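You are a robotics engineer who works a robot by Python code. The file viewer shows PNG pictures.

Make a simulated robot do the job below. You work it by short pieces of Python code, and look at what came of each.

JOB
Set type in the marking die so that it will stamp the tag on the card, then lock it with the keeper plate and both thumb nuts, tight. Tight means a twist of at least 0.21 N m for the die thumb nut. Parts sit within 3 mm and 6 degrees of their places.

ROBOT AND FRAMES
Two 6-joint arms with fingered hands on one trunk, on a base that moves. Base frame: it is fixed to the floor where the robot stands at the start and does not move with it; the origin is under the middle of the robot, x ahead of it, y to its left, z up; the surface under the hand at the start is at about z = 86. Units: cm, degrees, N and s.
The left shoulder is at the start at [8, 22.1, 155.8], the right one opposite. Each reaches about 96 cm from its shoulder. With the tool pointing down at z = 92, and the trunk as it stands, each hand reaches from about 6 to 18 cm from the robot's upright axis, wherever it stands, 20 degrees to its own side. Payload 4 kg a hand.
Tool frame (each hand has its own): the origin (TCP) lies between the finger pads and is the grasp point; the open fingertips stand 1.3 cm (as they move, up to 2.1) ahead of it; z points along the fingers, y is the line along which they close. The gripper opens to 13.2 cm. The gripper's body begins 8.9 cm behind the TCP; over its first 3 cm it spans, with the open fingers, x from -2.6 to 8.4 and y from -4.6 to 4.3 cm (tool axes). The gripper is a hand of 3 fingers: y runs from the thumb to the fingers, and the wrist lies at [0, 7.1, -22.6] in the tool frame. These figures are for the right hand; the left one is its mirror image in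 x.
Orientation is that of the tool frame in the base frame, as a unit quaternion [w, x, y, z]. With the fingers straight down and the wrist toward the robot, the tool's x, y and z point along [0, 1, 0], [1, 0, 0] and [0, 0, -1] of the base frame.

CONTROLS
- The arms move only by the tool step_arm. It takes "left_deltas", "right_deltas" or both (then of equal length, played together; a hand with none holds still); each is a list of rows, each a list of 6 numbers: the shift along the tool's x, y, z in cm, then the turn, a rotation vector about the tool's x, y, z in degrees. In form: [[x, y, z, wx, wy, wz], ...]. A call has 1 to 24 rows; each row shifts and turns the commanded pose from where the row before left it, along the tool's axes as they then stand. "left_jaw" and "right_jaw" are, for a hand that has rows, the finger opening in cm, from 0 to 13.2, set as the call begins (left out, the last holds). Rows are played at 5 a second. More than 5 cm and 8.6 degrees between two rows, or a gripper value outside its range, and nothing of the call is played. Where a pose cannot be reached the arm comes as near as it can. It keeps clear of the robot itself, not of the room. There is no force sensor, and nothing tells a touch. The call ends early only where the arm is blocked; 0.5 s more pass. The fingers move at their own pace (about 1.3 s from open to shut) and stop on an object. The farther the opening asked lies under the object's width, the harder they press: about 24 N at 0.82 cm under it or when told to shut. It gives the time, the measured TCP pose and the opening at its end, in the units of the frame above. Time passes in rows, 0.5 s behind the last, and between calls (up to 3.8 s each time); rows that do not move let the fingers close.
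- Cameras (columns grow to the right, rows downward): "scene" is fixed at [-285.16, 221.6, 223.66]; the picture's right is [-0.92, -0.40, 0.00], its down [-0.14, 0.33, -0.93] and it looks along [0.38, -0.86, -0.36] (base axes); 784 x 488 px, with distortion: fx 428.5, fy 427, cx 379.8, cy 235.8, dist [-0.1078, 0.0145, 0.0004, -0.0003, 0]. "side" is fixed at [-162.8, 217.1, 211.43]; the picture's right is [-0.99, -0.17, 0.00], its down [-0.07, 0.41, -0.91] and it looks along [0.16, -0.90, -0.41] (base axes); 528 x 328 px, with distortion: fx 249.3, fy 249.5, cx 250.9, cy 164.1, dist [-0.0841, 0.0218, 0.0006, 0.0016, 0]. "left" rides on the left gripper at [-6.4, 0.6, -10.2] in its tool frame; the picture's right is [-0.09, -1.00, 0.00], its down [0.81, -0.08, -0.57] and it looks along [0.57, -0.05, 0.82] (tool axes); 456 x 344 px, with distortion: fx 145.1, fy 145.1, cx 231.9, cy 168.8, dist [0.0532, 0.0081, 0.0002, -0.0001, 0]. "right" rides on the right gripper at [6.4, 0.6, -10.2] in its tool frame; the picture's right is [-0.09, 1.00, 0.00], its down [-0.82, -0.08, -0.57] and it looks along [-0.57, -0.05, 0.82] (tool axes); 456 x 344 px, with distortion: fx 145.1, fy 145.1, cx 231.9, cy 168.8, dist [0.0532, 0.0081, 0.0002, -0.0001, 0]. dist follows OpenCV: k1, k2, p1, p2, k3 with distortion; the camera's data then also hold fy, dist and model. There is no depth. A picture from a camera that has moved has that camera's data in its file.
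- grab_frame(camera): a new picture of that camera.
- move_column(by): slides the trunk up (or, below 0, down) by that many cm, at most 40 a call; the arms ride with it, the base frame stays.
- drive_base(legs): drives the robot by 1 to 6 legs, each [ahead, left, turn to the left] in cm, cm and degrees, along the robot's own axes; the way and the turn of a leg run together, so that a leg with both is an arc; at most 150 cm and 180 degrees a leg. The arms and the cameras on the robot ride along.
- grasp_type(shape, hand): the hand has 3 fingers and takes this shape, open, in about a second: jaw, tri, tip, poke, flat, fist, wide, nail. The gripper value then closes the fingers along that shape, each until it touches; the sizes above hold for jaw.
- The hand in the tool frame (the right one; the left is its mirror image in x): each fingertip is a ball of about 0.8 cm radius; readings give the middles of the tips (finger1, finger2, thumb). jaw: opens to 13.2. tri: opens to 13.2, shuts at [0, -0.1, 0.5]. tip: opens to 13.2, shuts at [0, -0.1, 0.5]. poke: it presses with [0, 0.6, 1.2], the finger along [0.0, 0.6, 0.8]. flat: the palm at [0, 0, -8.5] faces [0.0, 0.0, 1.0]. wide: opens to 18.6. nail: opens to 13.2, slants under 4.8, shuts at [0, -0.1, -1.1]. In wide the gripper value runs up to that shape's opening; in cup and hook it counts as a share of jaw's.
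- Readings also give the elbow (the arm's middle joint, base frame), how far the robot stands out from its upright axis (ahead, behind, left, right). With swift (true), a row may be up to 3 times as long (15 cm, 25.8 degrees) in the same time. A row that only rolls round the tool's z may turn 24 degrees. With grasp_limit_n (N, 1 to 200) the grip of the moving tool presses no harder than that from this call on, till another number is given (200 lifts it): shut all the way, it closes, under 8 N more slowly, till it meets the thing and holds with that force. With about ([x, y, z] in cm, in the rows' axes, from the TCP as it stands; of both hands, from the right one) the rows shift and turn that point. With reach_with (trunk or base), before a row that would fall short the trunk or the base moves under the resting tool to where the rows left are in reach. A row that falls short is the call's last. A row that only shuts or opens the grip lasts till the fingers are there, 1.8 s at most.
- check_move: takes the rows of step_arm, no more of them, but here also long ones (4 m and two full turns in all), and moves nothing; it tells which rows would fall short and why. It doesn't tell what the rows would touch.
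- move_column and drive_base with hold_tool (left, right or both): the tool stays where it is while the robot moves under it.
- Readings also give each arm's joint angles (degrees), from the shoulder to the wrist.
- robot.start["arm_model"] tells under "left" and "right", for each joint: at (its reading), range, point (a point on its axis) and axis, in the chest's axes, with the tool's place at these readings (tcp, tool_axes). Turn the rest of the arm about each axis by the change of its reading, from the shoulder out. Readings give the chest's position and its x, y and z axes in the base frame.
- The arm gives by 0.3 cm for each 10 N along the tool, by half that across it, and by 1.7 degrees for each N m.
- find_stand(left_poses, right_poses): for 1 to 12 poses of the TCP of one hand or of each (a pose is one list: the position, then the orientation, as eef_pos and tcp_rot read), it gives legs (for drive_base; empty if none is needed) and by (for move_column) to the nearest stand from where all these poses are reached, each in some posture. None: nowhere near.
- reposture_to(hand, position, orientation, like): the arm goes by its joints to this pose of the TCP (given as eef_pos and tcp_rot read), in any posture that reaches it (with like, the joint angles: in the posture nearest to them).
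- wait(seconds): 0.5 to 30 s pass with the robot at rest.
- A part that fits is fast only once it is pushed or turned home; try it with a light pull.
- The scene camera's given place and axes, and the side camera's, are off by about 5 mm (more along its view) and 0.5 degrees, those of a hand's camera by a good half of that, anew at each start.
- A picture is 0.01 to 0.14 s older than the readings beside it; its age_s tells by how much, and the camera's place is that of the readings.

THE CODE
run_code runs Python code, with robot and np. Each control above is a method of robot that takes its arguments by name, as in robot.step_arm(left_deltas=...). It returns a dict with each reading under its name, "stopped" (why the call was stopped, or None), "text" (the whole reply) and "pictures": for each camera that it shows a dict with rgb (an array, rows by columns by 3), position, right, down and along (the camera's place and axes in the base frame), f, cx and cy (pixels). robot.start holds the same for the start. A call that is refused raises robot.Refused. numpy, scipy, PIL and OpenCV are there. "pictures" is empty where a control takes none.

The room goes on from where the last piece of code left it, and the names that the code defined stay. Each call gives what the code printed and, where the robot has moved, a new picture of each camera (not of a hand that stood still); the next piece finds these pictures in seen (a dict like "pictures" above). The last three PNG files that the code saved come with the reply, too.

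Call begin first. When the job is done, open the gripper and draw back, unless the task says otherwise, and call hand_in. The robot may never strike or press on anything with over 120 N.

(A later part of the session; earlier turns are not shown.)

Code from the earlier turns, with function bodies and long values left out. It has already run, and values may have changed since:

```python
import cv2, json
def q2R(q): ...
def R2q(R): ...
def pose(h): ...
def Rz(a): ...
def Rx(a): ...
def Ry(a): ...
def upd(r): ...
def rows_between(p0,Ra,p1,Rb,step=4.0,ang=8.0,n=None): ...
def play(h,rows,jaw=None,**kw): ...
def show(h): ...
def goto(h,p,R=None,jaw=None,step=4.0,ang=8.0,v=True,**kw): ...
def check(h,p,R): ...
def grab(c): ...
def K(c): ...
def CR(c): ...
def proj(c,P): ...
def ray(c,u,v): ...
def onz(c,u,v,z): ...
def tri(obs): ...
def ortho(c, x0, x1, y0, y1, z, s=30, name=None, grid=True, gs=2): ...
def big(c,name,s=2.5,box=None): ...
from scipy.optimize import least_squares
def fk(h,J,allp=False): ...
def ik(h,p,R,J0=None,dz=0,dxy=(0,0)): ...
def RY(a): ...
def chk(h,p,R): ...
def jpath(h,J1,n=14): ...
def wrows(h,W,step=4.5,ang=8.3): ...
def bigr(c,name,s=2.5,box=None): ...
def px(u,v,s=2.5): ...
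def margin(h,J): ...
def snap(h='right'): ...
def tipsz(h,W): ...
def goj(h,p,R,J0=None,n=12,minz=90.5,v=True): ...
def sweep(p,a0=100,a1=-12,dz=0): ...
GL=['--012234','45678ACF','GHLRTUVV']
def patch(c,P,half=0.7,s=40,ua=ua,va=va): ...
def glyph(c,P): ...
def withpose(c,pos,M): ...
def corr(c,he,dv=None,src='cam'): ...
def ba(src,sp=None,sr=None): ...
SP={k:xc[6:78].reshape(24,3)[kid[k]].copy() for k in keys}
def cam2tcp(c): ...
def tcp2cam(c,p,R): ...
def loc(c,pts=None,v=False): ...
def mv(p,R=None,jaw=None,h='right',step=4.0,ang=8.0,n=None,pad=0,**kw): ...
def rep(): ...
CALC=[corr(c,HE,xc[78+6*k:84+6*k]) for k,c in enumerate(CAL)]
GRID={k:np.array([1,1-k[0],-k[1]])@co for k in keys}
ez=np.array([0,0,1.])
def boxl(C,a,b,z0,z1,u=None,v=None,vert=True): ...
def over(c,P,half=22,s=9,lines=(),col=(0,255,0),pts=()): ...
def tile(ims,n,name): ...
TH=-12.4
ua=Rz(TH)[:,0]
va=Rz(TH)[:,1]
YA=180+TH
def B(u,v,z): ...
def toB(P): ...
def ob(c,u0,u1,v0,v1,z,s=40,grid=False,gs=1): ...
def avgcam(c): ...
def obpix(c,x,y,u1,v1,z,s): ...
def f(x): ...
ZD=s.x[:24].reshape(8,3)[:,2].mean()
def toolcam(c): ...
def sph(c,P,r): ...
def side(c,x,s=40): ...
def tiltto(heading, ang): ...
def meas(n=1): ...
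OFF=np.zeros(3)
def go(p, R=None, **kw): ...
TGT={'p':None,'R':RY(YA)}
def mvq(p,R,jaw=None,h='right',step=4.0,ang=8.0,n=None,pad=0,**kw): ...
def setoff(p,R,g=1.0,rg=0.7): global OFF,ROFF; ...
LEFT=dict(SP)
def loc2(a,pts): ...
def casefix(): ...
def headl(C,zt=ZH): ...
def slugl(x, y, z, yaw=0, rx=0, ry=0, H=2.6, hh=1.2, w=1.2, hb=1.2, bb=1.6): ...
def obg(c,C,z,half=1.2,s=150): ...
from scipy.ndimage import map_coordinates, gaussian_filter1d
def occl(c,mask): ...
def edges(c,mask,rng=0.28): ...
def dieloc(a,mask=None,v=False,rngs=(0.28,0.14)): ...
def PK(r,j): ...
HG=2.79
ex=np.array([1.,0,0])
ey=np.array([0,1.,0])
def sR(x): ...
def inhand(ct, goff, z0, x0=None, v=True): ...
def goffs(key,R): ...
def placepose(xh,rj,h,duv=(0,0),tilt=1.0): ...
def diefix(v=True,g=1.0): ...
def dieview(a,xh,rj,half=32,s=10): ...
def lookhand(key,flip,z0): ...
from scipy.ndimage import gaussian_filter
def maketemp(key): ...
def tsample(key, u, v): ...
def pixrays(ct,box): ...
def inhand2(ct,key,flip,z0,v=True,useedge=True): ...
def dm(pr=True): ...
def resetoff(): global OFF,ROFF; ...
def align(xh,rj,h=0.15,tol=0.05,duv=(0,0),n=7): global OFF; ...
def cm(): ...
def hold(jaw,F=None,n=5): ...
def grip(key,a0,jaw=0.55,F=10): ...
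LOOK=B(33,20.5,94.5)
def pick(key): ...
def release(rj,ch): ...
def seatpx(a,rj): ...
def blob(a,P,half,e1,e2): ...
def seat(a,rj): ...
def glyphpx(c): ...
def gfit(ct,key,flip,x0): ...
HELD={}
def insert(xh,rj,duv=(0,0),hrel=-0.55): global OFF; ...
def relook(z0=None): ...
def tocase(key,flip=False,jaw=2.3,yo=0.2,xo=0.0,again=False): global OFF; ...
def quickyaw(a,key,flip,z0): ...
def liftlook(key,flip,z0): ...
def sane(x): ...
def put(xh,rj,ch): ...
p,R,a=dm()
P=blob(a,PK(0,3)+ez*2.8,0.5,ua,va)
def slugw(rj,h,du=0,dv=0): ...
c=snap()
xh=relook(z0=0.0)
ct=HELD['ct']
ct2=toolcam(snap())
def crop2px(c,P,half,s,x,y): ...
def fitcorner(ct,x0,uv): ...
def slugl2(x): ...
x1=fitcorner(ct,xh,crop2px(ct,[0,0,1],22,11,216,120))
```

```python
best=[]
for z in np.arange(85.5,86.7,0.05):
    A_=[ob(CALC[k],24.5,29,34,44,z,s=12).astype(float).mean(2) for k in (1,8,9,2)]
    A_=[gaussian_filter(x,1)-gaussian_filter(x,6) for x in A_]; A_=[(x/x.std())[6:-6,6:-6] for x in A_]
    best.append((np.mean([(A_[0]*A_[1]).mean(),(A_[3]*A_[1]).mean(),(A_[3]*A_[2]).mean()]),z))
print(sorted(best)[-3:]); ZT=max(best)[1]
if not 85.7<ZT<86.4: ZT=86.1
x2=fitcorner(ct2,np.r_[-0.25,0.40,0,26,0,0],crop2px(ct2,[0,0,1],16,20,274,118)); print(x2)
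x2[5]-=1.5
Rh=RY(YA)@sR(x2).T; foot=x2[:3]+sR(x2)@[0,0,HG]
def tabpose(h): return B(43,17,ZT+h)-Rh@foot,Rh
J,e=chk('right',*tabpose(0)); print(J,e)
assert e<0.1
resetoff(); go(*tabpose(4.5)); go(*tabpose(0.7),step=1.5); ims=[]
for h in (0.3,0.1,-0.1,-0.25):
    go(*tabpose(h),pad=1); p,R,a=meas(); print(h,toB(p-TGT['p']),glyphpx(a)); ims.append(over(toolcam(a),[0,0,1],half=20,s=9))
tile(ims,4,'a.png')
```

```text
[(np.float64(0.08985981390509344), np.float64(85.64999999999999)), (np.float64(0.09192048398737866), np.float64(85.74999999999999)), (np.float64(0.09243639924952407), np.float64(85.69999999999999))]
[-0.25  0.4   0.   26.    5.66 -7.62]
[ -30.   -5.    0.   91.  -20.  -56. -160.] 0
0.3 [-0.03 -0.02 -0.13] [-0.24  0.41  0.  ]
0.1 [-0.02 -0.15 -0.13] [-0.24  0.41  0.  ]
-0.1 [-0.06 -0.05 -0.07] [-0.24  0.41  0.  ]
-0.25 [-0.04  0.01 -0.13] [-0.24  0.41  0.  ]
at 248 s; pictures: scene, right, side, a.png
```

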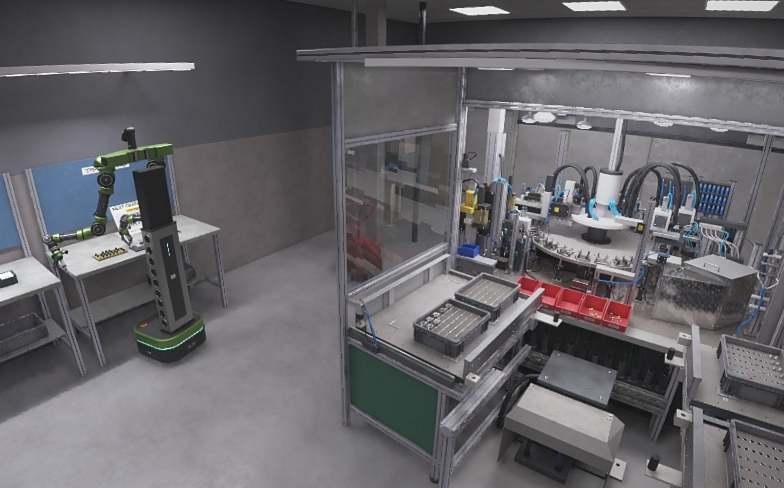

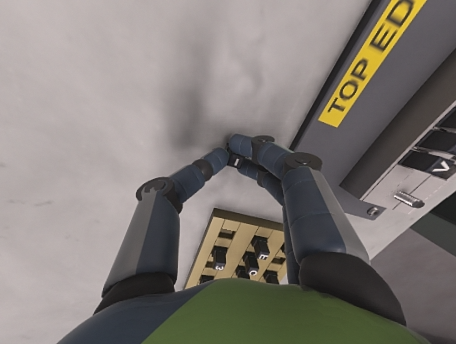

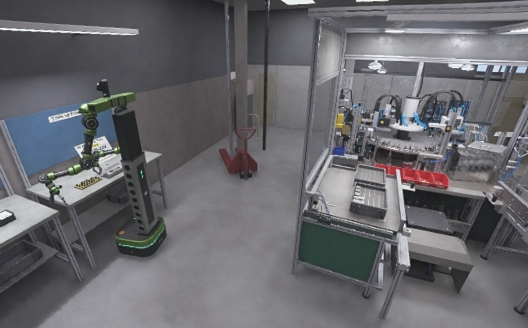

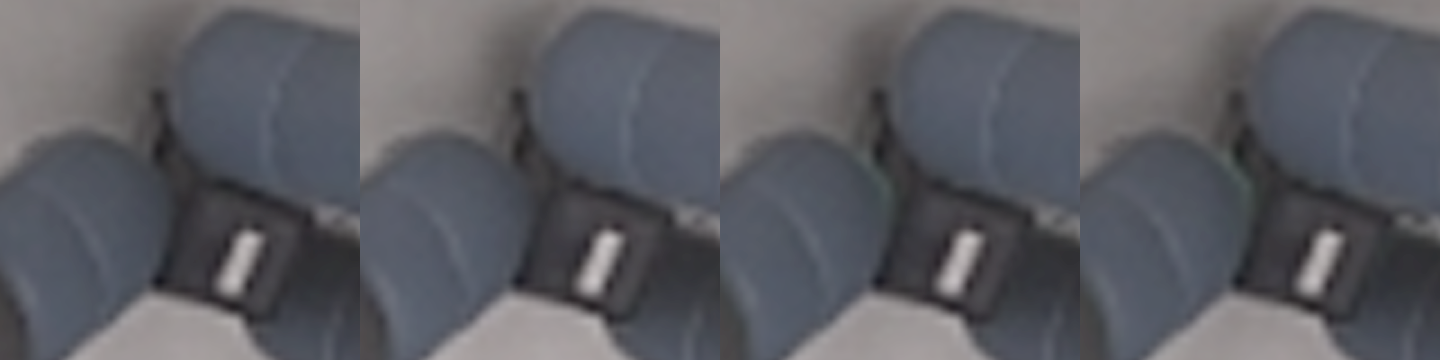

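```python
g0=glyphpx(a); ims=[]
for h in (-0.4,-0.55,-0.7,-0.85,-1.0):
    go(*tabpose(h),pad=2); p,R,a=meas(); e=toB(p-TGT['p']); dg=glyphpx(a)-g0; print(h,e,dg,'foot z',(p+R@foot)[2]); ims.append(over(toolcam(a),[0,0,1],half=20,s=7))
    if e[2]>0.08 or np.linalg.norm(dg)>0.04: break
tile(ims,5,'a.png')
```

```text
-0.4 [ 0.07  0.04 -0.  ] [-0.02 -0.01  0.  ] foot z 85.69193735369923
-0.55 [-0.01  0.12  0.02] [-0.07 -0.05  0.  ] foot z 85.5642783530232
at 249 s; pictures: scene, side, a.png
```

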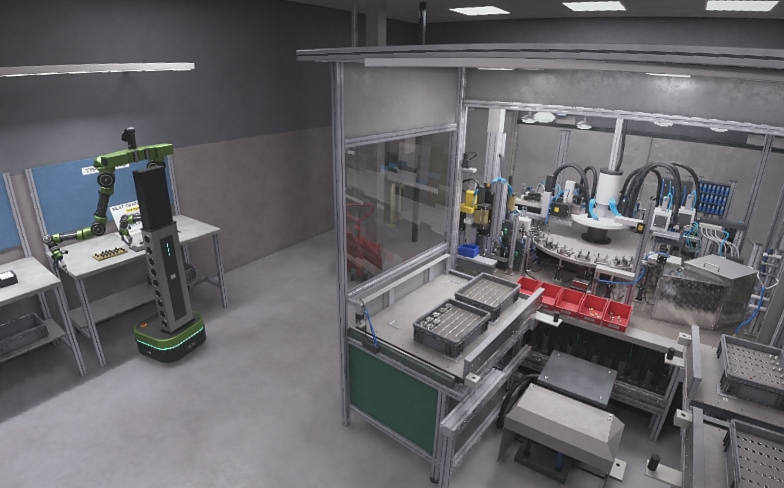

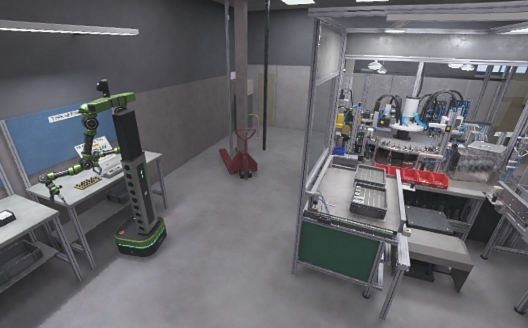

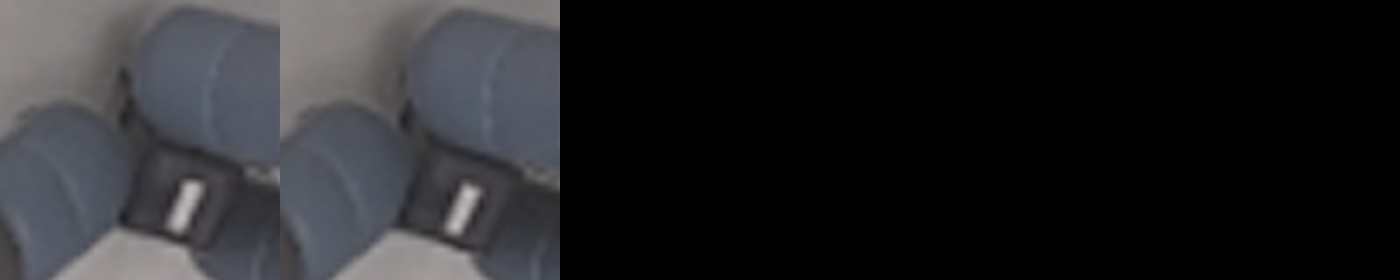

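```python
ZT=85.7
hold(1.3,n=3); hold(2.4,n=3); go(TGT['p']+[0,0,3],step=1); resetoff()
ob_=[];ims=[]
for dv in (0,7):
    go(B(43,17+dv,92),RY(YA),pad=2); p,R,a=meas()
    Q=blob(a,B(43,17,ZT+2.79),0.6,ua,va); print(toB(Q)); ob_.append((a,*proj(a,Q))); ims.append(over(a,Q-ez,half=20,s=10))
P,e=tri(ob_); print(toB(P),e)
ims.append(cv2.resize(obg(a,P,P[2]-.19),(400,400)))
tile(ims,3,'a.png')
```

```text
[43.17 17.14 88.49]
[43.14 16.98 88.49]
[43.13 17.   88.8 ] [array([ 0.2, -0. ]), array([-0.3,  0. ])]
at 255 s; pictures: scene, right, side, a.png
```

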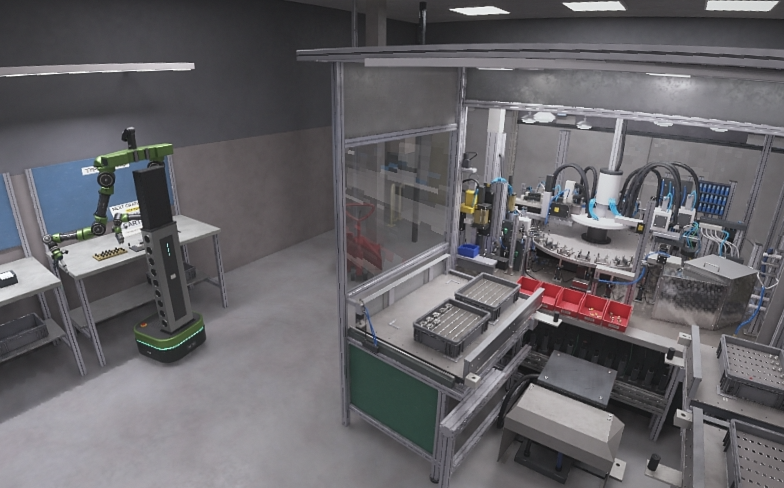

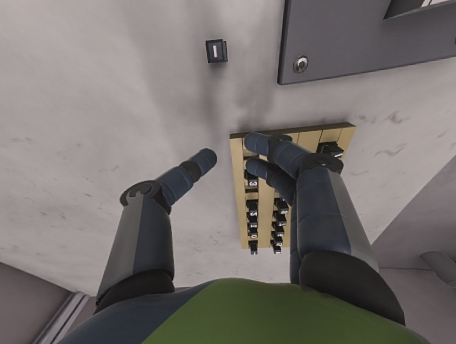

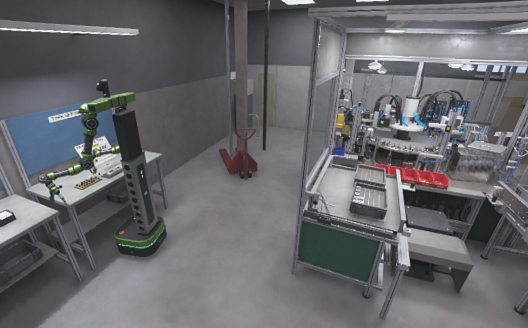

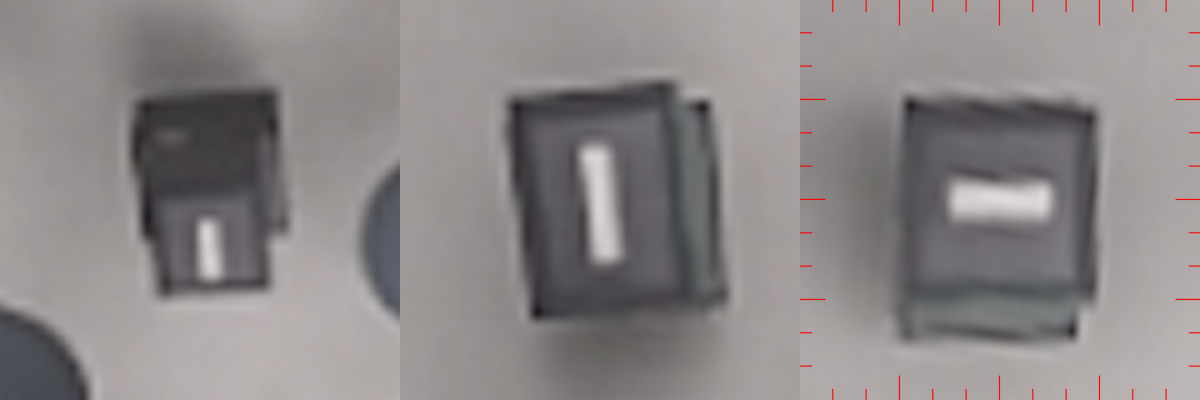

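```python
for dv,du,z in ((9,0,92.5),(3,1,92),(-2,0,92),(-3.5,-1,92)):
    go(B(43+du,17+dv,z),RY(YA),pad=2); p,R,a=meas()
    Q=blob(a,P,0.55,ua,va)
    if Q is not None and np.linalg.norm(Q-P)<0.4 and proj(a,Q)[1]>6 and proj(a,Q)[1]<150: ob_.append((a,*proj(a,Q)))
    print(toB(Q),proj(a,Q))
P,e=tri(ob_); print(toB(P),e)
key=(0,1); GRID_CASE=dict(GRID); GRID[key]=P.copy(); SP[key]=P.copy()
R=RY(YA-1.5); T=P-0.2*R[:,1]; resetoff()
go([T[0],T[1],P[2]+2],R,jaw=2.3,n=4); go([T[0],T[1],P[2]+1.2],R,n=4)
for i in range(5):
    go([T[0],T[1],P[2]+0.02],R,n=3 if i==0 else 1,pad=1); p,_,a=meas(); g=glyphpx(a); ez_=p[2]-TGT['p'][2]
    z0=p[2]-P[2]; gx=g[0]-0.62*z0; print(toB(p-TGT['p']),g,gx)
    if abs(gx)<0.04 and abs(g[1]-0.2)<0.1 and abs(ez_)<0.08: break
    OFF=OFF+0.6*(-gx*R[:,0]-(g[1]-.2)*R[:,1]+ez_*ez)
hold(0.55,8); p,R,a1=meas(); z0=0.5*(z0+p[2]-P[2]); print(a1['tips'].tolist(),a1['gap'],z0,quickyaw(a1,key,False,z0))
tile([over(toolcam(a),[0,0,1],half=26,s=8),over(toolcam(a1),[0,0,1],half=26,s=8)],2,'a.png')
```

```text
[43.13 17.02 88.8 ] [212.91   7.91]
[43.26 16.94 88.8 ] [235.45 107.76]
[43.15 16.88 88.8 ] [228.79 159.32]
[43.08 16.84 88.8 ] [220.61 171.76]
[43.16 17.   88.71] [array([-0.1, -0.4]), array([-0.6,  0.2]), array([-0.5, -0.1]), array([1.1, 0.3])]
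[-0.17 -0.   -0.09] [-0.03  0.04  0.  ] 0.017370182765085552
[-0.03 -0.11 -0.16] [-0.07  0.15  0.  ] 0.018929011705626636
[-0.02 -0.04  0.04] [0.02 0.2  0.  ] -0.017508267609136537
[[1.21, 0.83, 0.41], [-1.13, 1.11, 0.46], [-0.05, -1.1, 0.11]] 1.01 0.05770866701784172 [-0.07  0.2   0.06  8.57  0.    0.  ]
at 266 s; pictures: scene, right, side, a.png
```

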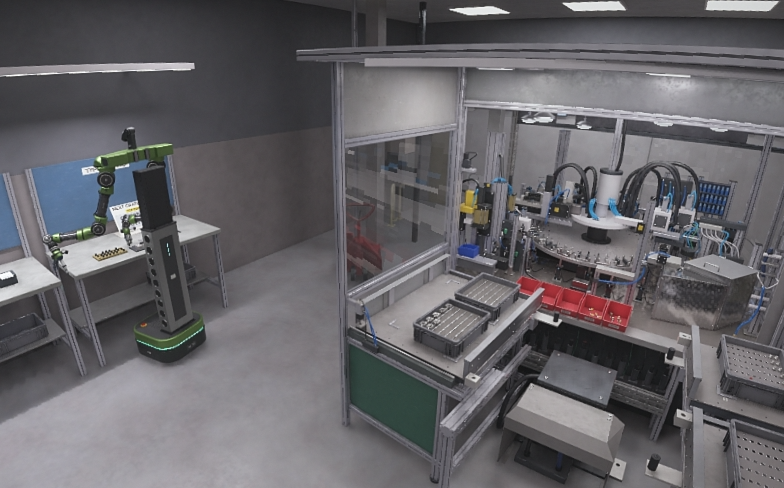

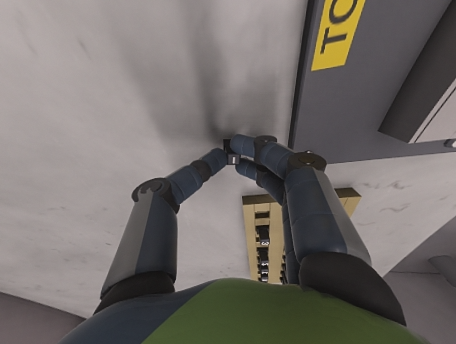

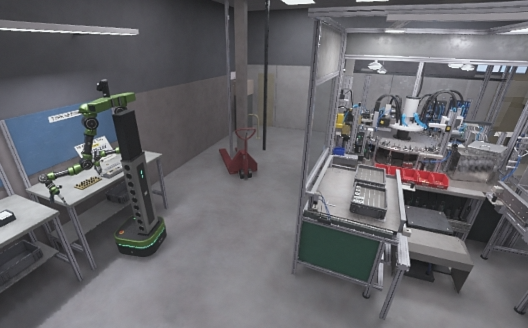

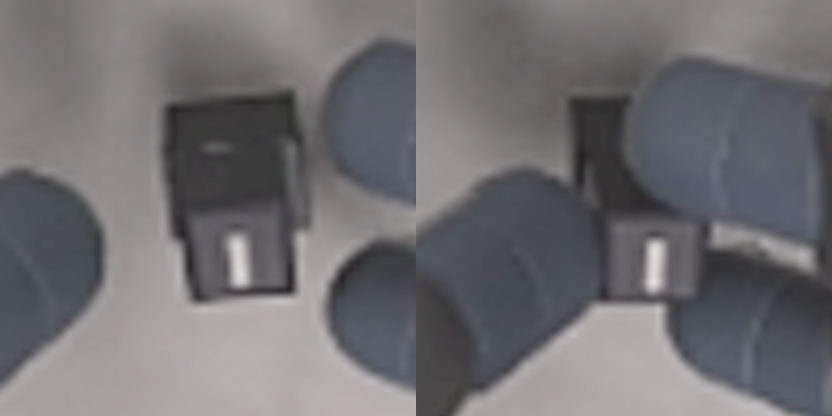

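```python
hold(2.0,n=3); p,R_,a=meas(); x=quickyaw(a,key,False,z0); print(x)
Pw=TGT['p']+TGT['R']@np.r_[x[:2],0]; Pw[2]=P[2]
R=TGT['R']@Rz(x[3]-2); T=Pw-0.2*R[:,1]
for i in range(5):
    go([T[0],T[1],P[2]-0.08],R,n=3 if i==0 else 1,pad=1); p,_,a=meas(); g=glyphpx(a); ez_=p[2]-TGT['p'][2]
    z0=p[2]-P[2]; gx=g[0]-0.62*z0; print(toB(p-TGT['p']),g,gx)
    if abs(gx)<0.04 and abs(g[1]-0.2)<0.1 and abs(ez_)<0.07: break
    OFF=OFF+0.6*(-gx*R[:,0]-(g[1]-.2)*R[:,1]+ez_*ez)
hold(0.55,8,n=6); p,R,a1=meas(); z0=0.5*(z0+p[2]-P[2]); print(a1['tips'].tolist(),a1['gap'],z0,quickyaw(a1,key,False,z0))
go(TGT['p']+[0,0,0.6],step=0.3,pad=4); ct=toolcam(snap()); print(ct['tips'].tolist()); x=inhand2(ct,key,False,z0)
tile([over(toolcam(a),[0,0,1],half=26,s=8),over(toolcam(a1),[0,0,1],half=26,s=8),over(ct,[0,0,1],half=26,s=8,lines=slugl2(x))],3,'a.png')
```

```text
[-0.07  0.15  0.06 14.78  0.    0.  ]
[ 0.   -0.03  0.07] [0.04 0.17 0.  ] 0.042009478492641555
[ 0.06 -0.05  0.03] [-0.    0.23  0.  ] 0.031417792551171816
[[1.18, 0.98, 0.54], [-1.26, 0.74, 0.41], [0.01, -1.12, 0.24]] 0.86 -0.050062473641652616 [-0.01  0.22 -0.05 -7.37  0.    0.  ]
[[1.18, 0.98, 0.54], [-1.22, 0.79, 0.4], [0.01, -1.12, 0.24]]
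  glyph only [ -0.04   0.24 -10.42] cost 0.35 | in hand [ -0.04   0.23  -0.05 -10.89   5.14  -3.69] foot [-0.22 -0.01  2.72] n 0 4
at 272 s; pictures: scene, right, side, a.png
```

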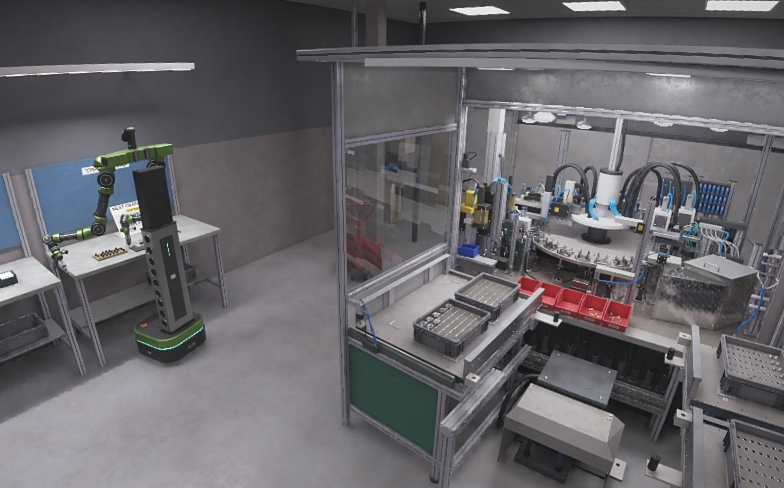

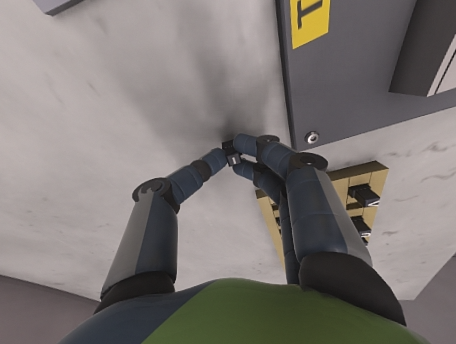

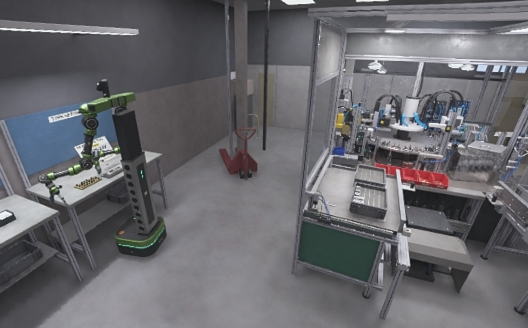

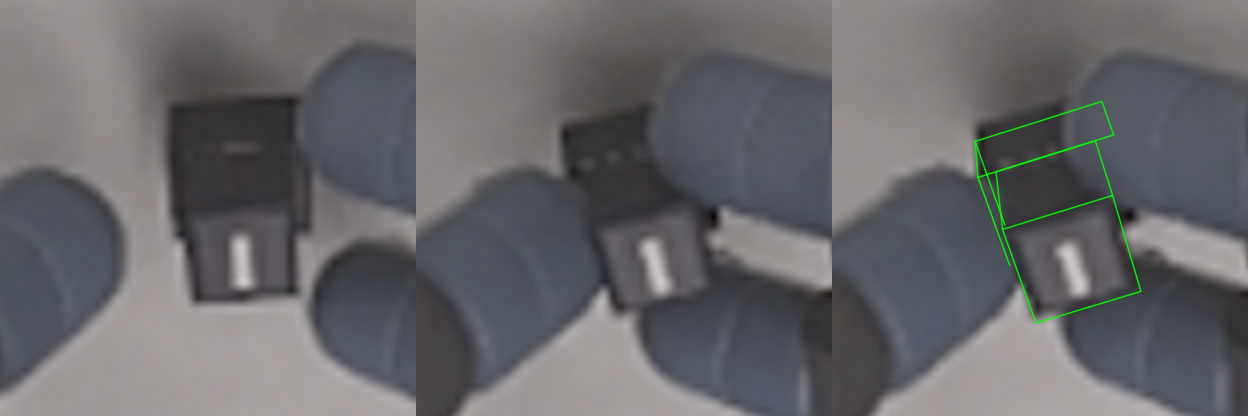

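```python
go(TGT['p']+[0,0,3],step=1.5); HELD.update(key=key,flip=False,z0=z0); xh=relook(); im=over(HELD['ct'],[0,0,1],half=26,s=7,lines=slugl2(xh))
def gfit(ct,key,flip,x0):
    Rg=RY(TH if flip else YA); Ms=np.array([ua@Rg,va@Rg]); g=ct['rgb'].astype(float).mean(2)
    ug=proj(ct,x0[:3]); U,V,D=pixrays(ct,(int(ug[0])-10,int(ug[1])-9,int(ug[0])+12,int(ug[1])+11))
    def uvs(x,D):
        R=sR(x); o=R.T@(ct['position']-x[:3]); Dl=D@R; Q=o+Dl*(-o[2]/Dl[:,2])[:,None]; return Q@Ms.T
    x=x0.copy(); dash=GL[key[0]][key[1]]=='-'
    for it in range(3):
        q=uvs(x,D); sel=(abs(q[:,0])<(.35 if dash else .53))&(abs(q[:,1])<.48); I=g[V[sel],U[sel]]
        def f(w):
            q=uvs(np.r_[w[:2],x0[2],w[2],x0[4:]],D[sel]); t=tsample(key,q[:,0],q[:,1])
            A=np.c_[t,np.ones_like(t)]; co=np.linalg.lstsq(A,I,rcond=None)[0]; return (A@co-I)/(0.12*np.ptp(I))
        s=least_squares(f,[x[0],x[1],x[3]],x_scale=[.02,.02,2],loss='soft_l1'); x=np.r_[s.x[:2],x0[2],s.x[2],x0[4:]]
    return x
print(chk('right',*placepose(xh,(1,4),2.0)))
ok,ims=put(xh,(1,4),'-'); tile([im]+ims,4,'a.png')
```

```text
glyph only [ -0.07   0.17 -14.89] cost 0.38 | in hand [ -0.06   0.17  -0.05 -13.42   1.49   2.27] foot [0.05 0.09 2.74] n 9 4
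(array([ -43.,  -37.,    0.,  122.,  -37.,  -72., -104.]), 0)
  drift [0.05 0.03 0.57] [ 0.09  0.07 -3.35]
  aligned 1 [-0.04  0.01 -0.03]
  h -0.2 err [-0.08  0.04  0.03] slip [0.05 0.01 1.01] [[1.2, 1.03, 0.59], [-1.28, 0.79, 0.51]]
  h -0.45 err [-0.06 -0.01  0.01] slip [0.04 0.04 1.51] [[1.29, 1.17, 0.51], [-1.28, 0.79, 0.51]]
  seated glyph [-0.01  0.07]
at 287 s; pictures: scene, right, side, a.png
```

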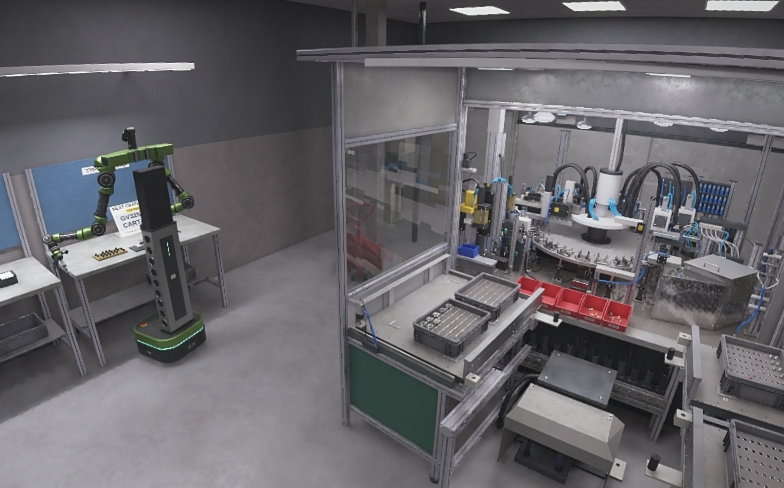

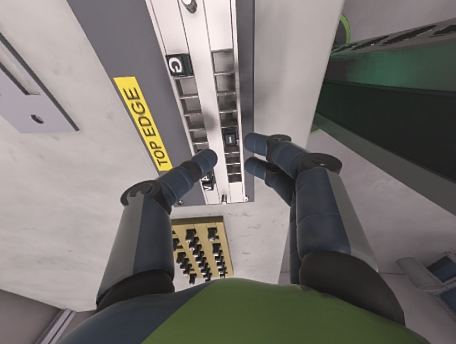

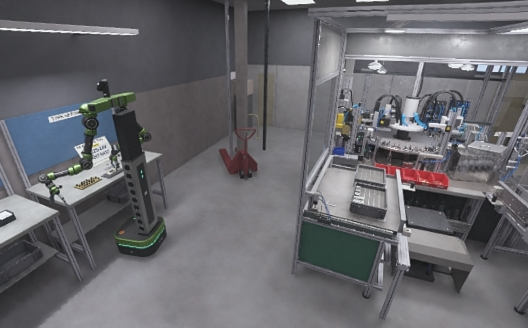

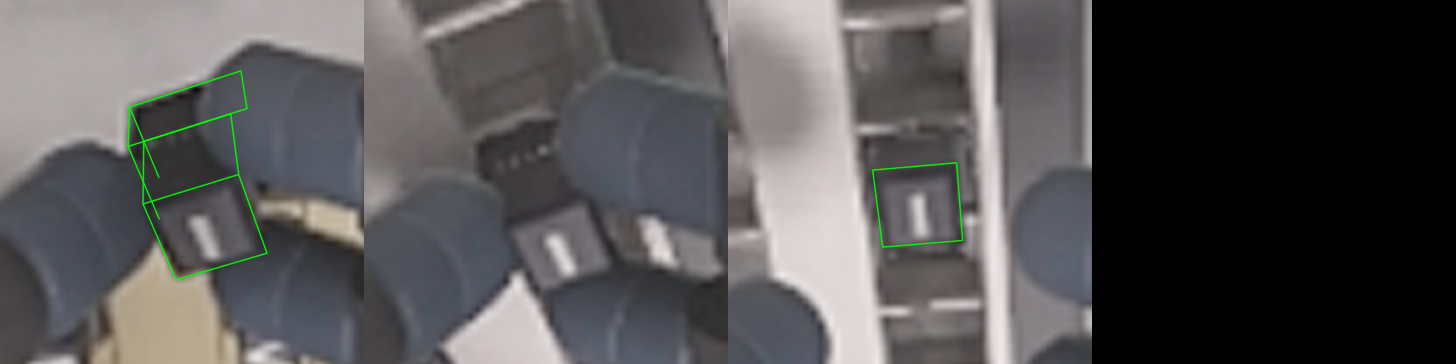

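```python
def tocase(key,flip=False,jaw=2.3,yo=0.2,xo=0.0,pre=0,again=False,zo=-0.02):
    global OFF
    R=RY(TH if flip else YA)@Rz(-pre); P=GRID[key].copy()-yo*R[:,1]-xo*R[:,0]; zg=89.34+zo
    if not again:
        resetoff()
        go([P[0],P[1],92.6],R,jaw=jaw)
        go([P[0],P[1],91.0],R,n=6); p,_,a,n=cm(); OFF=OFF+0.4*(p-TGT['p'])
        go([P[0],P[1],90.6],R,n=2); p,_,a,n=cm(); OFF=OFF+0.4*(p-TGT['p'])
    for i in range(6):
        go([P[0],P[1],zg],R,n=3 if i==0 else 1,pad=1,jaw=jaw); p,_,a,n=cm(); e=toB(p-TGT['p'])
        if abs(e[1])<0.045 and abs(e[0])<0.1 and abs(e[2])<0.06: break
        OFF=OFF+0.6*(p-TGT['p'])
    print('  at type',i+1,n,e,'glyph',glyphpx(a)[:2]-goffs(key,R)[:2]); return a
def take(key,flip,pre,again=False,xo=0.0):
    a=tocase(key,flip,pre=pre,again=again,xo=xo); LEFT.pop(key,None)
    hold(0.55,8,n=6); p,R,a1,n=cm(); z0=0.5*(p[2]+cam2tcp(a)[0][2])-89.34
    x=quickyaw(a1,key,flip,z0); print('  grip',a1['tips'].tolist(),a1['gap'],x[:4])
    return x,z0,[over(toolcam(a1),[0,0,1],half=26,s=7)]
key=(1,1); x,z0,ims=take(key,False,8)
if x[3]>3:
    xh,im=liftlook(key,False,z0); ims.append(im)
tile(ims,2,'a.png')
```

```text
at type 6 7 [-0.01 -0.    0.04] glyph [-0.    0.21]
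  grip [[1.2, 0.82, 0.49], [-1.18, 1.06, 0.49], [-0.05, -1.03, 0.3]] 0.81 [-0.06  0.22 -0.   14.91]
  glyph only [-0.03  0.18 16.58] cost 0.39 | in hand [-0.03  0.18 -0.01 15.8   1.95 -0.47] foot [-0.05  0.09  2.78] n 4 4
at 303 s; pictures: scene, right, side, a.png
```

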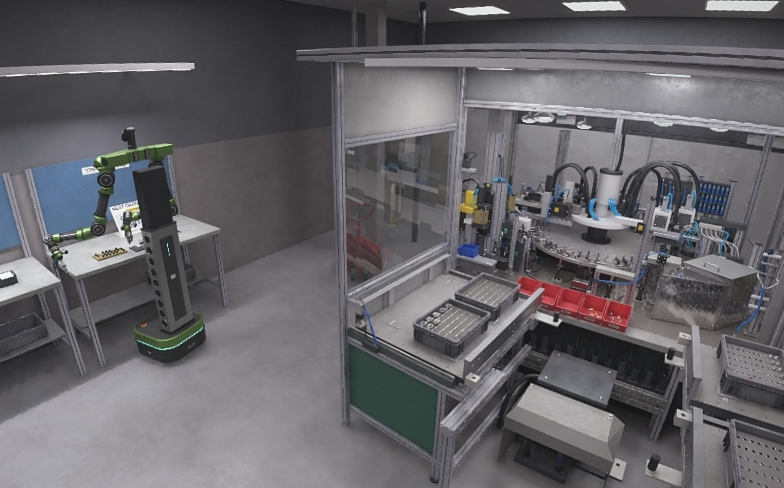

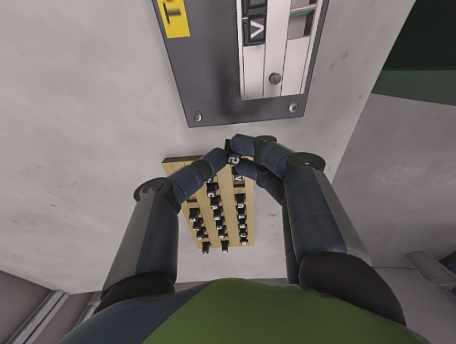

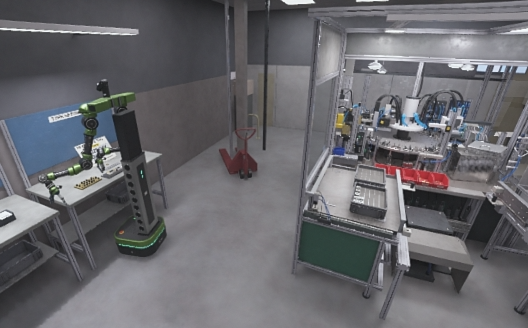

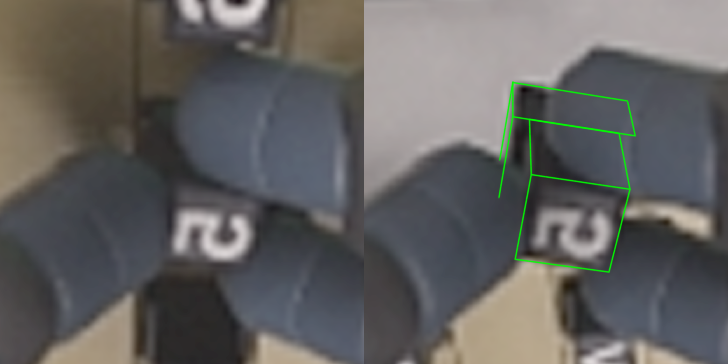

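```python
def casepose(xh,key,h,flip=False):
    x=xh.copy(); x[5]*=0.5; R=RY(TH if flip else YA)@sR(x).T
    foot=xh[:3]+sR(xh)@np.array([0,0,HG]); C=GRID_CASE[key].copy(); C[2]=89.34-HG+h
    return C-R@foot,R
def putback(xh,key):
    global OFF
    resetoff(); go(*casepose(xh,key,4.2)); go(*casepose(xh,key,2.0),n=6); p,_,a,n=cm(); OFF=OFF+0.4*(p-TGT['p'])
    for i in range(6):
        go(*casepose(xh,key,1.05),n=3 if i==0 else 1,pad=1); p,_,a,n=cm(); e=toB(p-TGT['p'])
        if max(abs(e[0]),abs(e[1]))<0.06: break
        OFF=OFF+0.6*(p-TGT['p'])
    g0=glyphpx(a); go(*casepose(xh,key,0.55),n=2,pad=1); p,_,a,n=cm(); e=toB(p-TGT['p']); dg=glyphpx(a)-g0; print(e,dg)
    if e[2]>0.15 or np.linalg.norm(dg)>0.06: return False
    go(*casepose(xh,key,0.12),n=2,pad=1); hold(2.2,n=3); go(TGT['p']+[0,0,3],step=1.2); return True
ok=putback(xh,(1,1)); print(ok)
if ok:
    p,_,a,n=cm(); Q=blob(a,GRID[1,1],0.6,ua,va); print('5 now',toB(Q-SP[1,1])); GRID[1,1]=GRID[1,1]+(Q-SP[1,1])*[1,1,0]; SP[1,1]=SP[1,1]+(Q-SP[1,1])*[1,1,0]
    im5=over(a,GRID[1,1]-ez,half=26,s=7)
    key=(0,0); x,z0,ims=take(key,False,5)
    if x[3]>3:
        xh,im=liftlook(key,False,z0); ims.append(im)
    tile([im5]+ims,3,'a.png')
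```

```text
[0.05 0.05 0.12] [-0.01  0.01  0.  ]
True
5 now [ 0.09 -0.01 -0.02]
  at type 3 5 [-0.07 -0.01  0.02] glyph [-0.02  0.11]
  grip [[1.22, 1.05, 0.46], [-1.29, 1.05, 0.59], [-0.03, -1.14, 0.39]] 0.62 [-0.07  0.08  0.   11.18]
  glyph only [-0.03  0.14 16.41] cost 0.48 | in hand [-0.03  0.14  0.   16.52  3.96 -0.56] foot [-0.06 -0.05  2.78] n 6 4
at 325 s; pictures: scene, right, side, a.png
```

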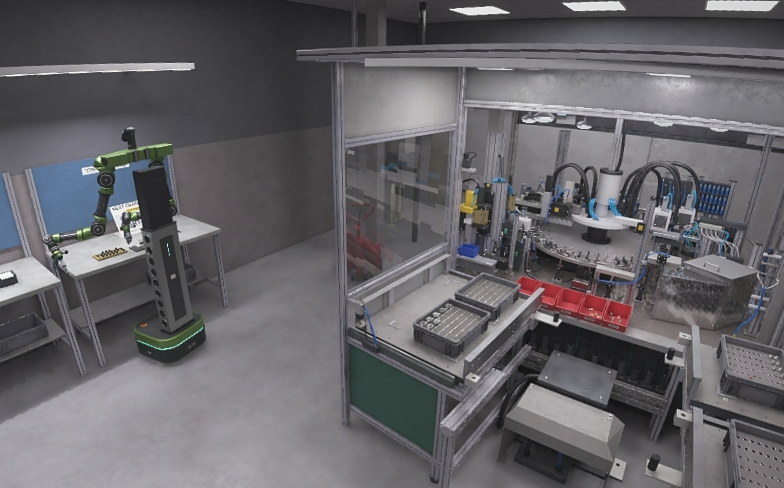

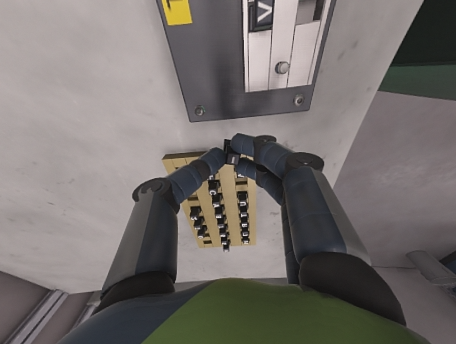

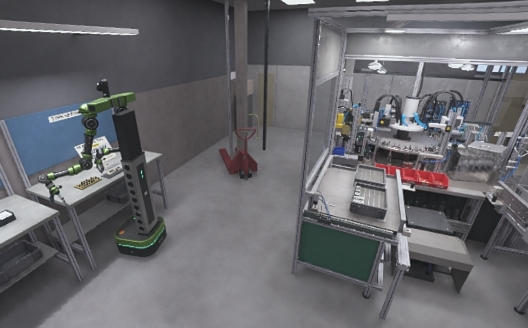

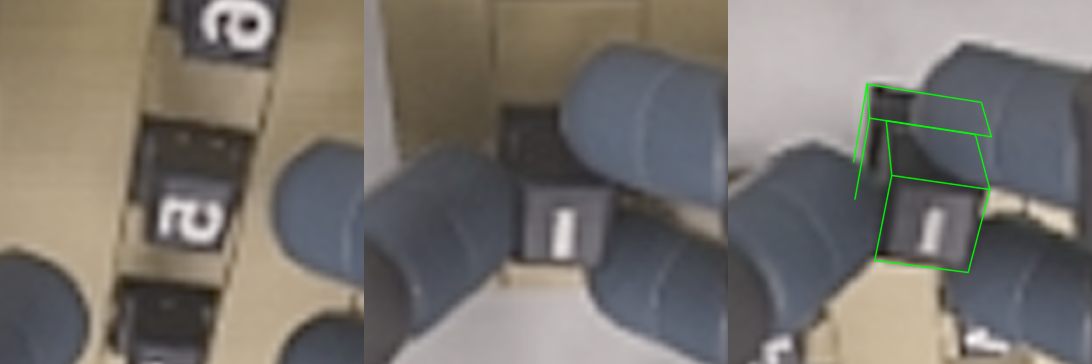

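```python
import inspect
def inhand2(ct,key,flip,z0,v=True):
    Rg=RY(TH if flip else YA); Ms=np.array([ua@Rg,va@Rg]); goff=goffs(key,Rg); g=ct['rgb'].astype(float).mean(2)
    dash=GL[key[0]][key[1]]=='-'
    P=glyphpx(ct); ug=proj(ct,P); d=P-ct['position']; P=ct['position']+d*(z0-ct['position'][2])/d[2]
    U,V,D=pixrays(ct,(int(ug[0])-10,int(ug[1])-9,int(ug[0])+12,int(ug[1])+11))
    def uvs(x,D):
        R=sR(x); o=R.T@(ct['position']-x[:3]); Dl=D@R; Q=o+Dl*(-o[2]/Dl[:,2])[:,None]; return Q@Ms.T
    def gres(x,sel):
        q=uvs(x,D[sel]); t=tsample(key,q[:,0],q[:,1]); I=g[V[sel],U[sel]]
        A=np.c_[t,np.ones_like(t)]; co=np.linalg.lstsq(A,I,rcond=None)[0]; return (A@co-I)/14
    best=None
    for y0 in (-12,0,12):
        x=np.array([P[0]-goff[0],P[1]-goff[1],z0,y0,0,0])
        for it in range(3):
            q=uvs(x,D); sel=(abs(q[:,0])<(.35 if dash else .55))&(abs(q[:,1])<.5)
            s=least_squares(lambda w:gres(np.r_[w[:2],z0,w[2],0,0],sel),[x[0],x[1],x[3]],x_scale=[.02,.02,2],loss='soft_l1')
            x=np.r_[s.x[:2],z0,s.x[2],0,0]
        if best is None or s.cost/sel.sum()<best[0]: best=(s.cost/sel.sum(),x,sel)
    _,x,sel=best; xg=x.copy()
    f1=ct['tips'][0].copy(); f1[0]=1.2; uf=proj(ct,f1); ut=proj(ct,ct['tips'][2].copy())
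    for rng in (3.0,1.5):
        R=sR(x); meas_=[]
        segs=[(np.array([.6,yy,HG]),ey,'b') for yy in np.arange(-.66,0.4,.08)]
        if xg[3]>11: segs+=[(np.array([xx,-.8,HG]),ex,'l') for xx in (.45,.35,.25,.15)]
        else: segs+=[(np.array([.6,-.8,zz]),ez,'l') for zz in (HG-.3,HG-.5,HG-.7,HG-.9)]
        for q,dirn,nm in segs:
            a=proj(ct,x[:3]+R@q); b=proj(ct,x[:3]+R@(q+.1*dirn)); tn=(b-a)/np.linalg.norm(b-a); nr=np.array([tn[1],-tn[0]])
            if np.linalg.norm(a-uf)<12.0 or np.linalg.norm(a-ut)<11.5: continue
            if nm=='b' and nr[1]>0: nr=-nr
            if nm=='l' and nr[0]>0: nr=-nr
            t=np.arange(-rng-1.5,rng+1.5,.05); pr=map_coordinates(g,[a[1]+t*nr[1],a[0]+t*nr[0]],order=3)
            s_=gaussian_filter1d(pr,6,order=1)*20; s_[abs(t)>rng]=-1; i=np.argmax(s_)
            if s_[i]>30 and abs(t[i])<rng-.1: meas_.append((q,dirn,a+t[i]*nr,nm))
        def f(x):
            R=sR(x); o=list(gres(x,sel)*0.6)
            for q,dirn,m,nm in meas_:
                a=proj(ct,x[:3]+R@q); b=proj(ct,x[:3]+R@(q+.1*dirn)); tn=(b-a)/np.linalg.norm(b-a)
                o.append(((m-a)[0]*tn[1]-(m-a)[1]*tn[0])/.25)
            return np.r_[o,(x[2]-z0)/.02,x[4:]/3]
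        s=least_squares(f,x,loss='soft_l1',x_scale=[.02,.02,.02,2,2,2]); x=s.x
    foot=x[:3]+sR(x)@np.array([0,0,HG]); HELD['nb']=sum(m[3]=='b' for m in meas_); HELD['nl']=sum(m[3]=='l' for m in meas_)
    if v: print('  glyph only',xg[[0,1,3]],'| in hand',x,'foot',foot,'n',HELD['nb'],HELD['nl'])
    return x
x_old=inhand2(HELD['ct'],key,False,z0)
xh=relook(); im=over(HELD['ct'],[0,0,1],half=26,s=7,lines=slugl2(xh))
def sane(x): return x is not None and abs(x[0])<0.3 and 0<x[1]<0.5 and abs(x[3])<21 and abs(x[4])<8 and abs(x[5])<8 and HELD['nb']>=2 and HELD['nl']>=2
ok,ims=put(xh,(0,3),'-'); tile([im]+ims,4,'a.png')
```

```text
glyph only [-0.03  0.14 16.41] | in hand [-0.03  0.14  0.   16.05  2.65 -0.94] foot [-0.08  0.01  2.79] n 5 4
  glyph only [-0.04  0.2  16.97] | in hand [-0.04  0.21  0.   16.05  5.69 -0.05] foot [-0.04 -0.07  2.78] n 5 4
  drift [0.03 0.01 1.82] [ 0.04 -0.02  0.39]
  aligned 3 [-0.03  0.02 -0.06]
  h -0.2 err [0.02 0.01 0.  ] slip [-0.   -0.    0.25] [[1.17, 0.83, 0.51], [-1.18, 1.13, 0.65]]
  h -0.45 err [-0.06  0.1  -0.02] slip [-0.02 -0.    0.41] [[1.17, 0.83, 0.51], [-1.18, 1.13, 0.65]]
  seated glyph [0.01 0.07]
at 339 s; pictures: scene, right, side, a.png
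```

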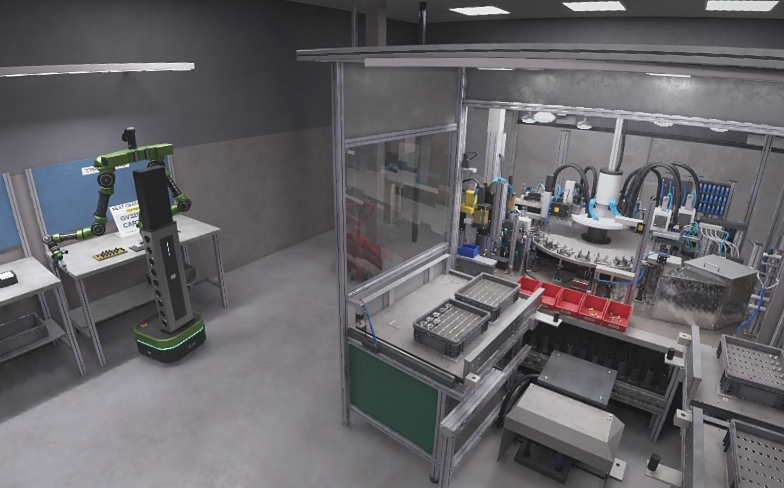

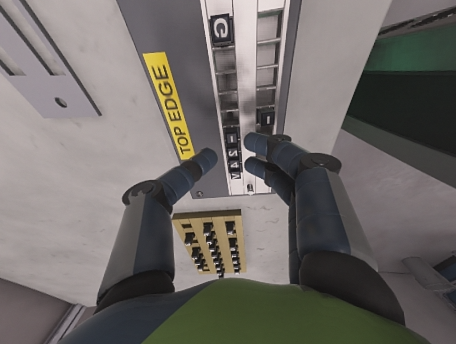

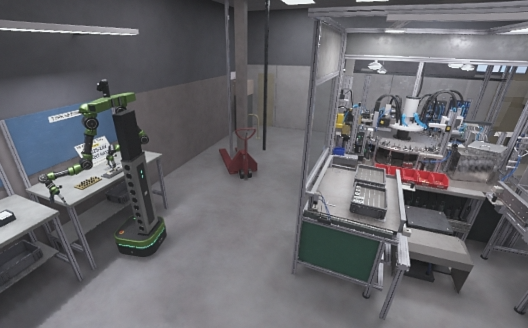

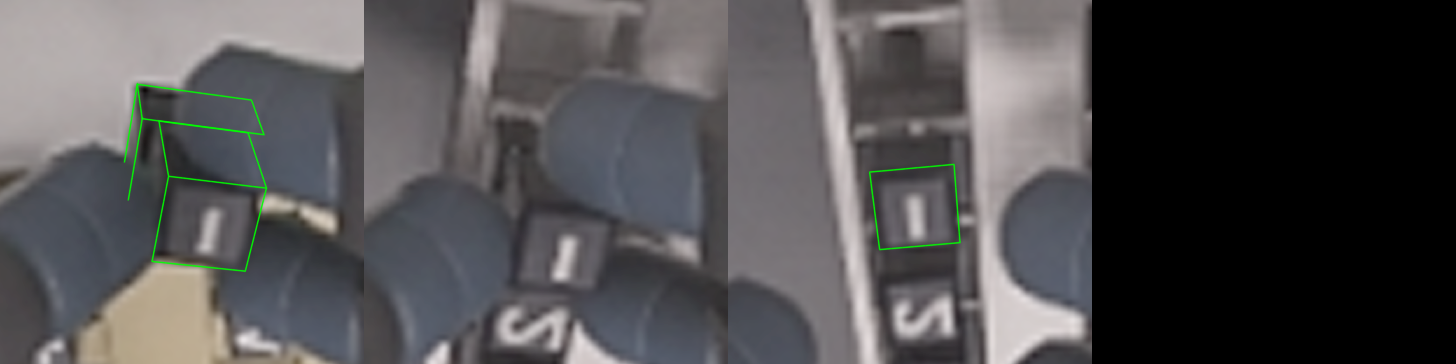

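```python
def getit(key,flip,sign,pre=5):
    x,z0,ims=take(key,flip,sign*pre)
    for k in range(2):
        if x[3]*sign>2: break
        print('  regrip'); x,z0,ims=take(key,flip,sign*(pre+12),again=True)
    return x,z0,ims
def do(key,rj,sign):
    ch=GL[key[0]][key[1]]; print('==',ch,key,'->',rj)
    x,z0,ims=getit(key,False,sign)
    if x[3]*sign<=2: print('wrong turn'); return False,ims
    xh,im=liftlook(key,False,z0); HELD['x']=xh
    ok,i2=put(xh,rj,ch); return ok,[im]+i2
ok,ims=do((1,1),(0,4),1)
if ok: ok,i2=do((0,4),(0,5),1); ims+=i2
tile(ims,3,'a.png')
```

```text
== 5 (1, 1) -> (0, 4)
  at type 2 6 [-0.02 -0.02 -0.03] glyph [-0.05  0.19]
  grip [[1.15, 1.21, 0.51], [-1.2, 0.85, 0.41], [-0.02, -1.08, 0.29]] 0.83 [ 0.05  0.18 -0.06 -0.11]
  regrip
  at type 3 7 [ 0.02 -0.    0.01] glyph [-0.09  0.25]
  grip [[1.27, 0.84, 0.43], [-1.22, 1.24, 0.51], [0.04, -1.08, 0.4]] 0.72 [-0.07  0.24 -0.01 21.23]
  glyph only [ 0.04  0.28 20.13] | in hand [ 0.04  0.28 -0.01 18.94  3.64 -4.36] foot [-0.17  0.1   2.77] n 4 4
  drift [ 0.12 -0.   -7.98] [ -0.52  -0.37 -10.7 ]
  aligned 2 [ 0.01 -0.02 -0.04]
  h -0.2 err [ 0.04  0.07 -0.03] slip [  0.64   0.07 -67.64] [[1.2, 0.96, 0.44], [-1.1, 1.31, 0.61]]
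NOT IN
at 364 s; pictures: scene, right, side, a.png
```

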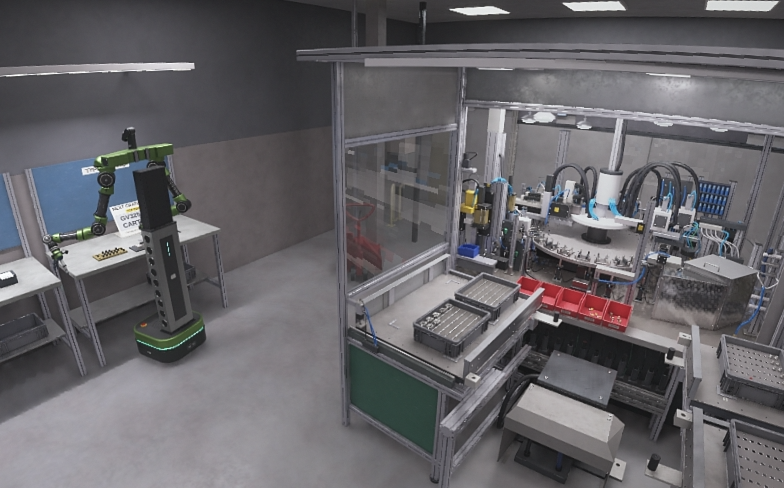

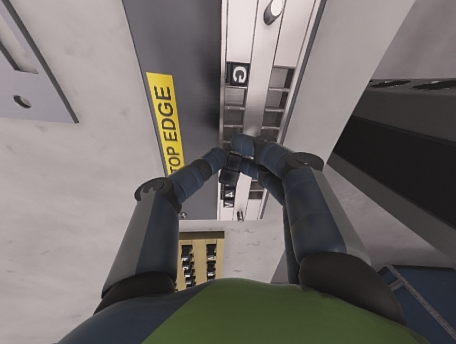

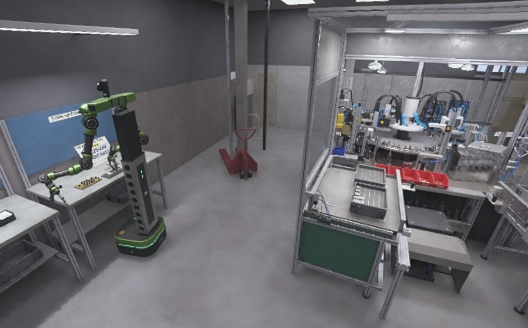

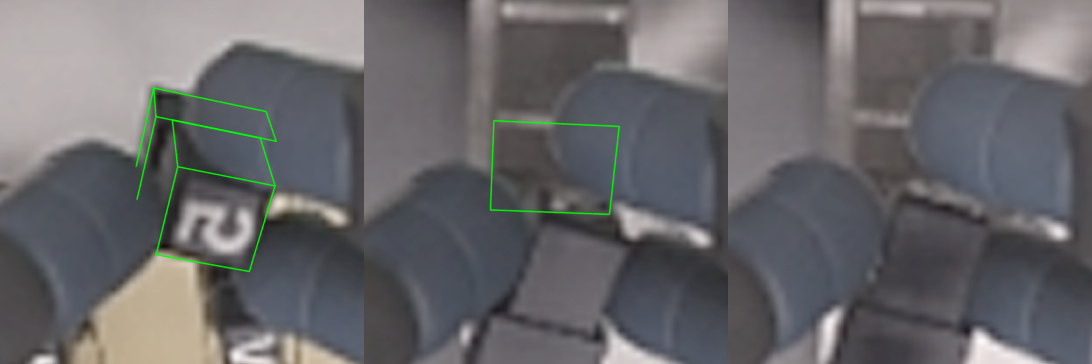

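```python
p,R,a=dm(); print(a['tips'].tolist(),a['gap'],toB(p-PK(0,4)),HELD['x'])
tile([over(a,PK(0,4)+ez*2+va*1.5,half=36,s=11),over(toolcam(a),[0,0,0.5],half=36,s=11,lines=sum([sph(toolcam(a),t,.7) for t in a['tips']],[]))],2,'a.png')
```

```text
364.5 43 err [ 0.04  0.07 -0.03] raw [-0.08 -0.   -0.13] [ 0.19 -0.12 -0.09] [3.13, 14.83, 155.83]
[[1.2, 0.96, 0.44], [-1.1, 1.31, 0.61], [-0.02, -1.14, 0.4]] 0.54 [ 0.18 -0.18  2.56] [-0.16  0.1  -0.01  9.6   3.64 -4.36]
at 364 s; pictures: a.png
```

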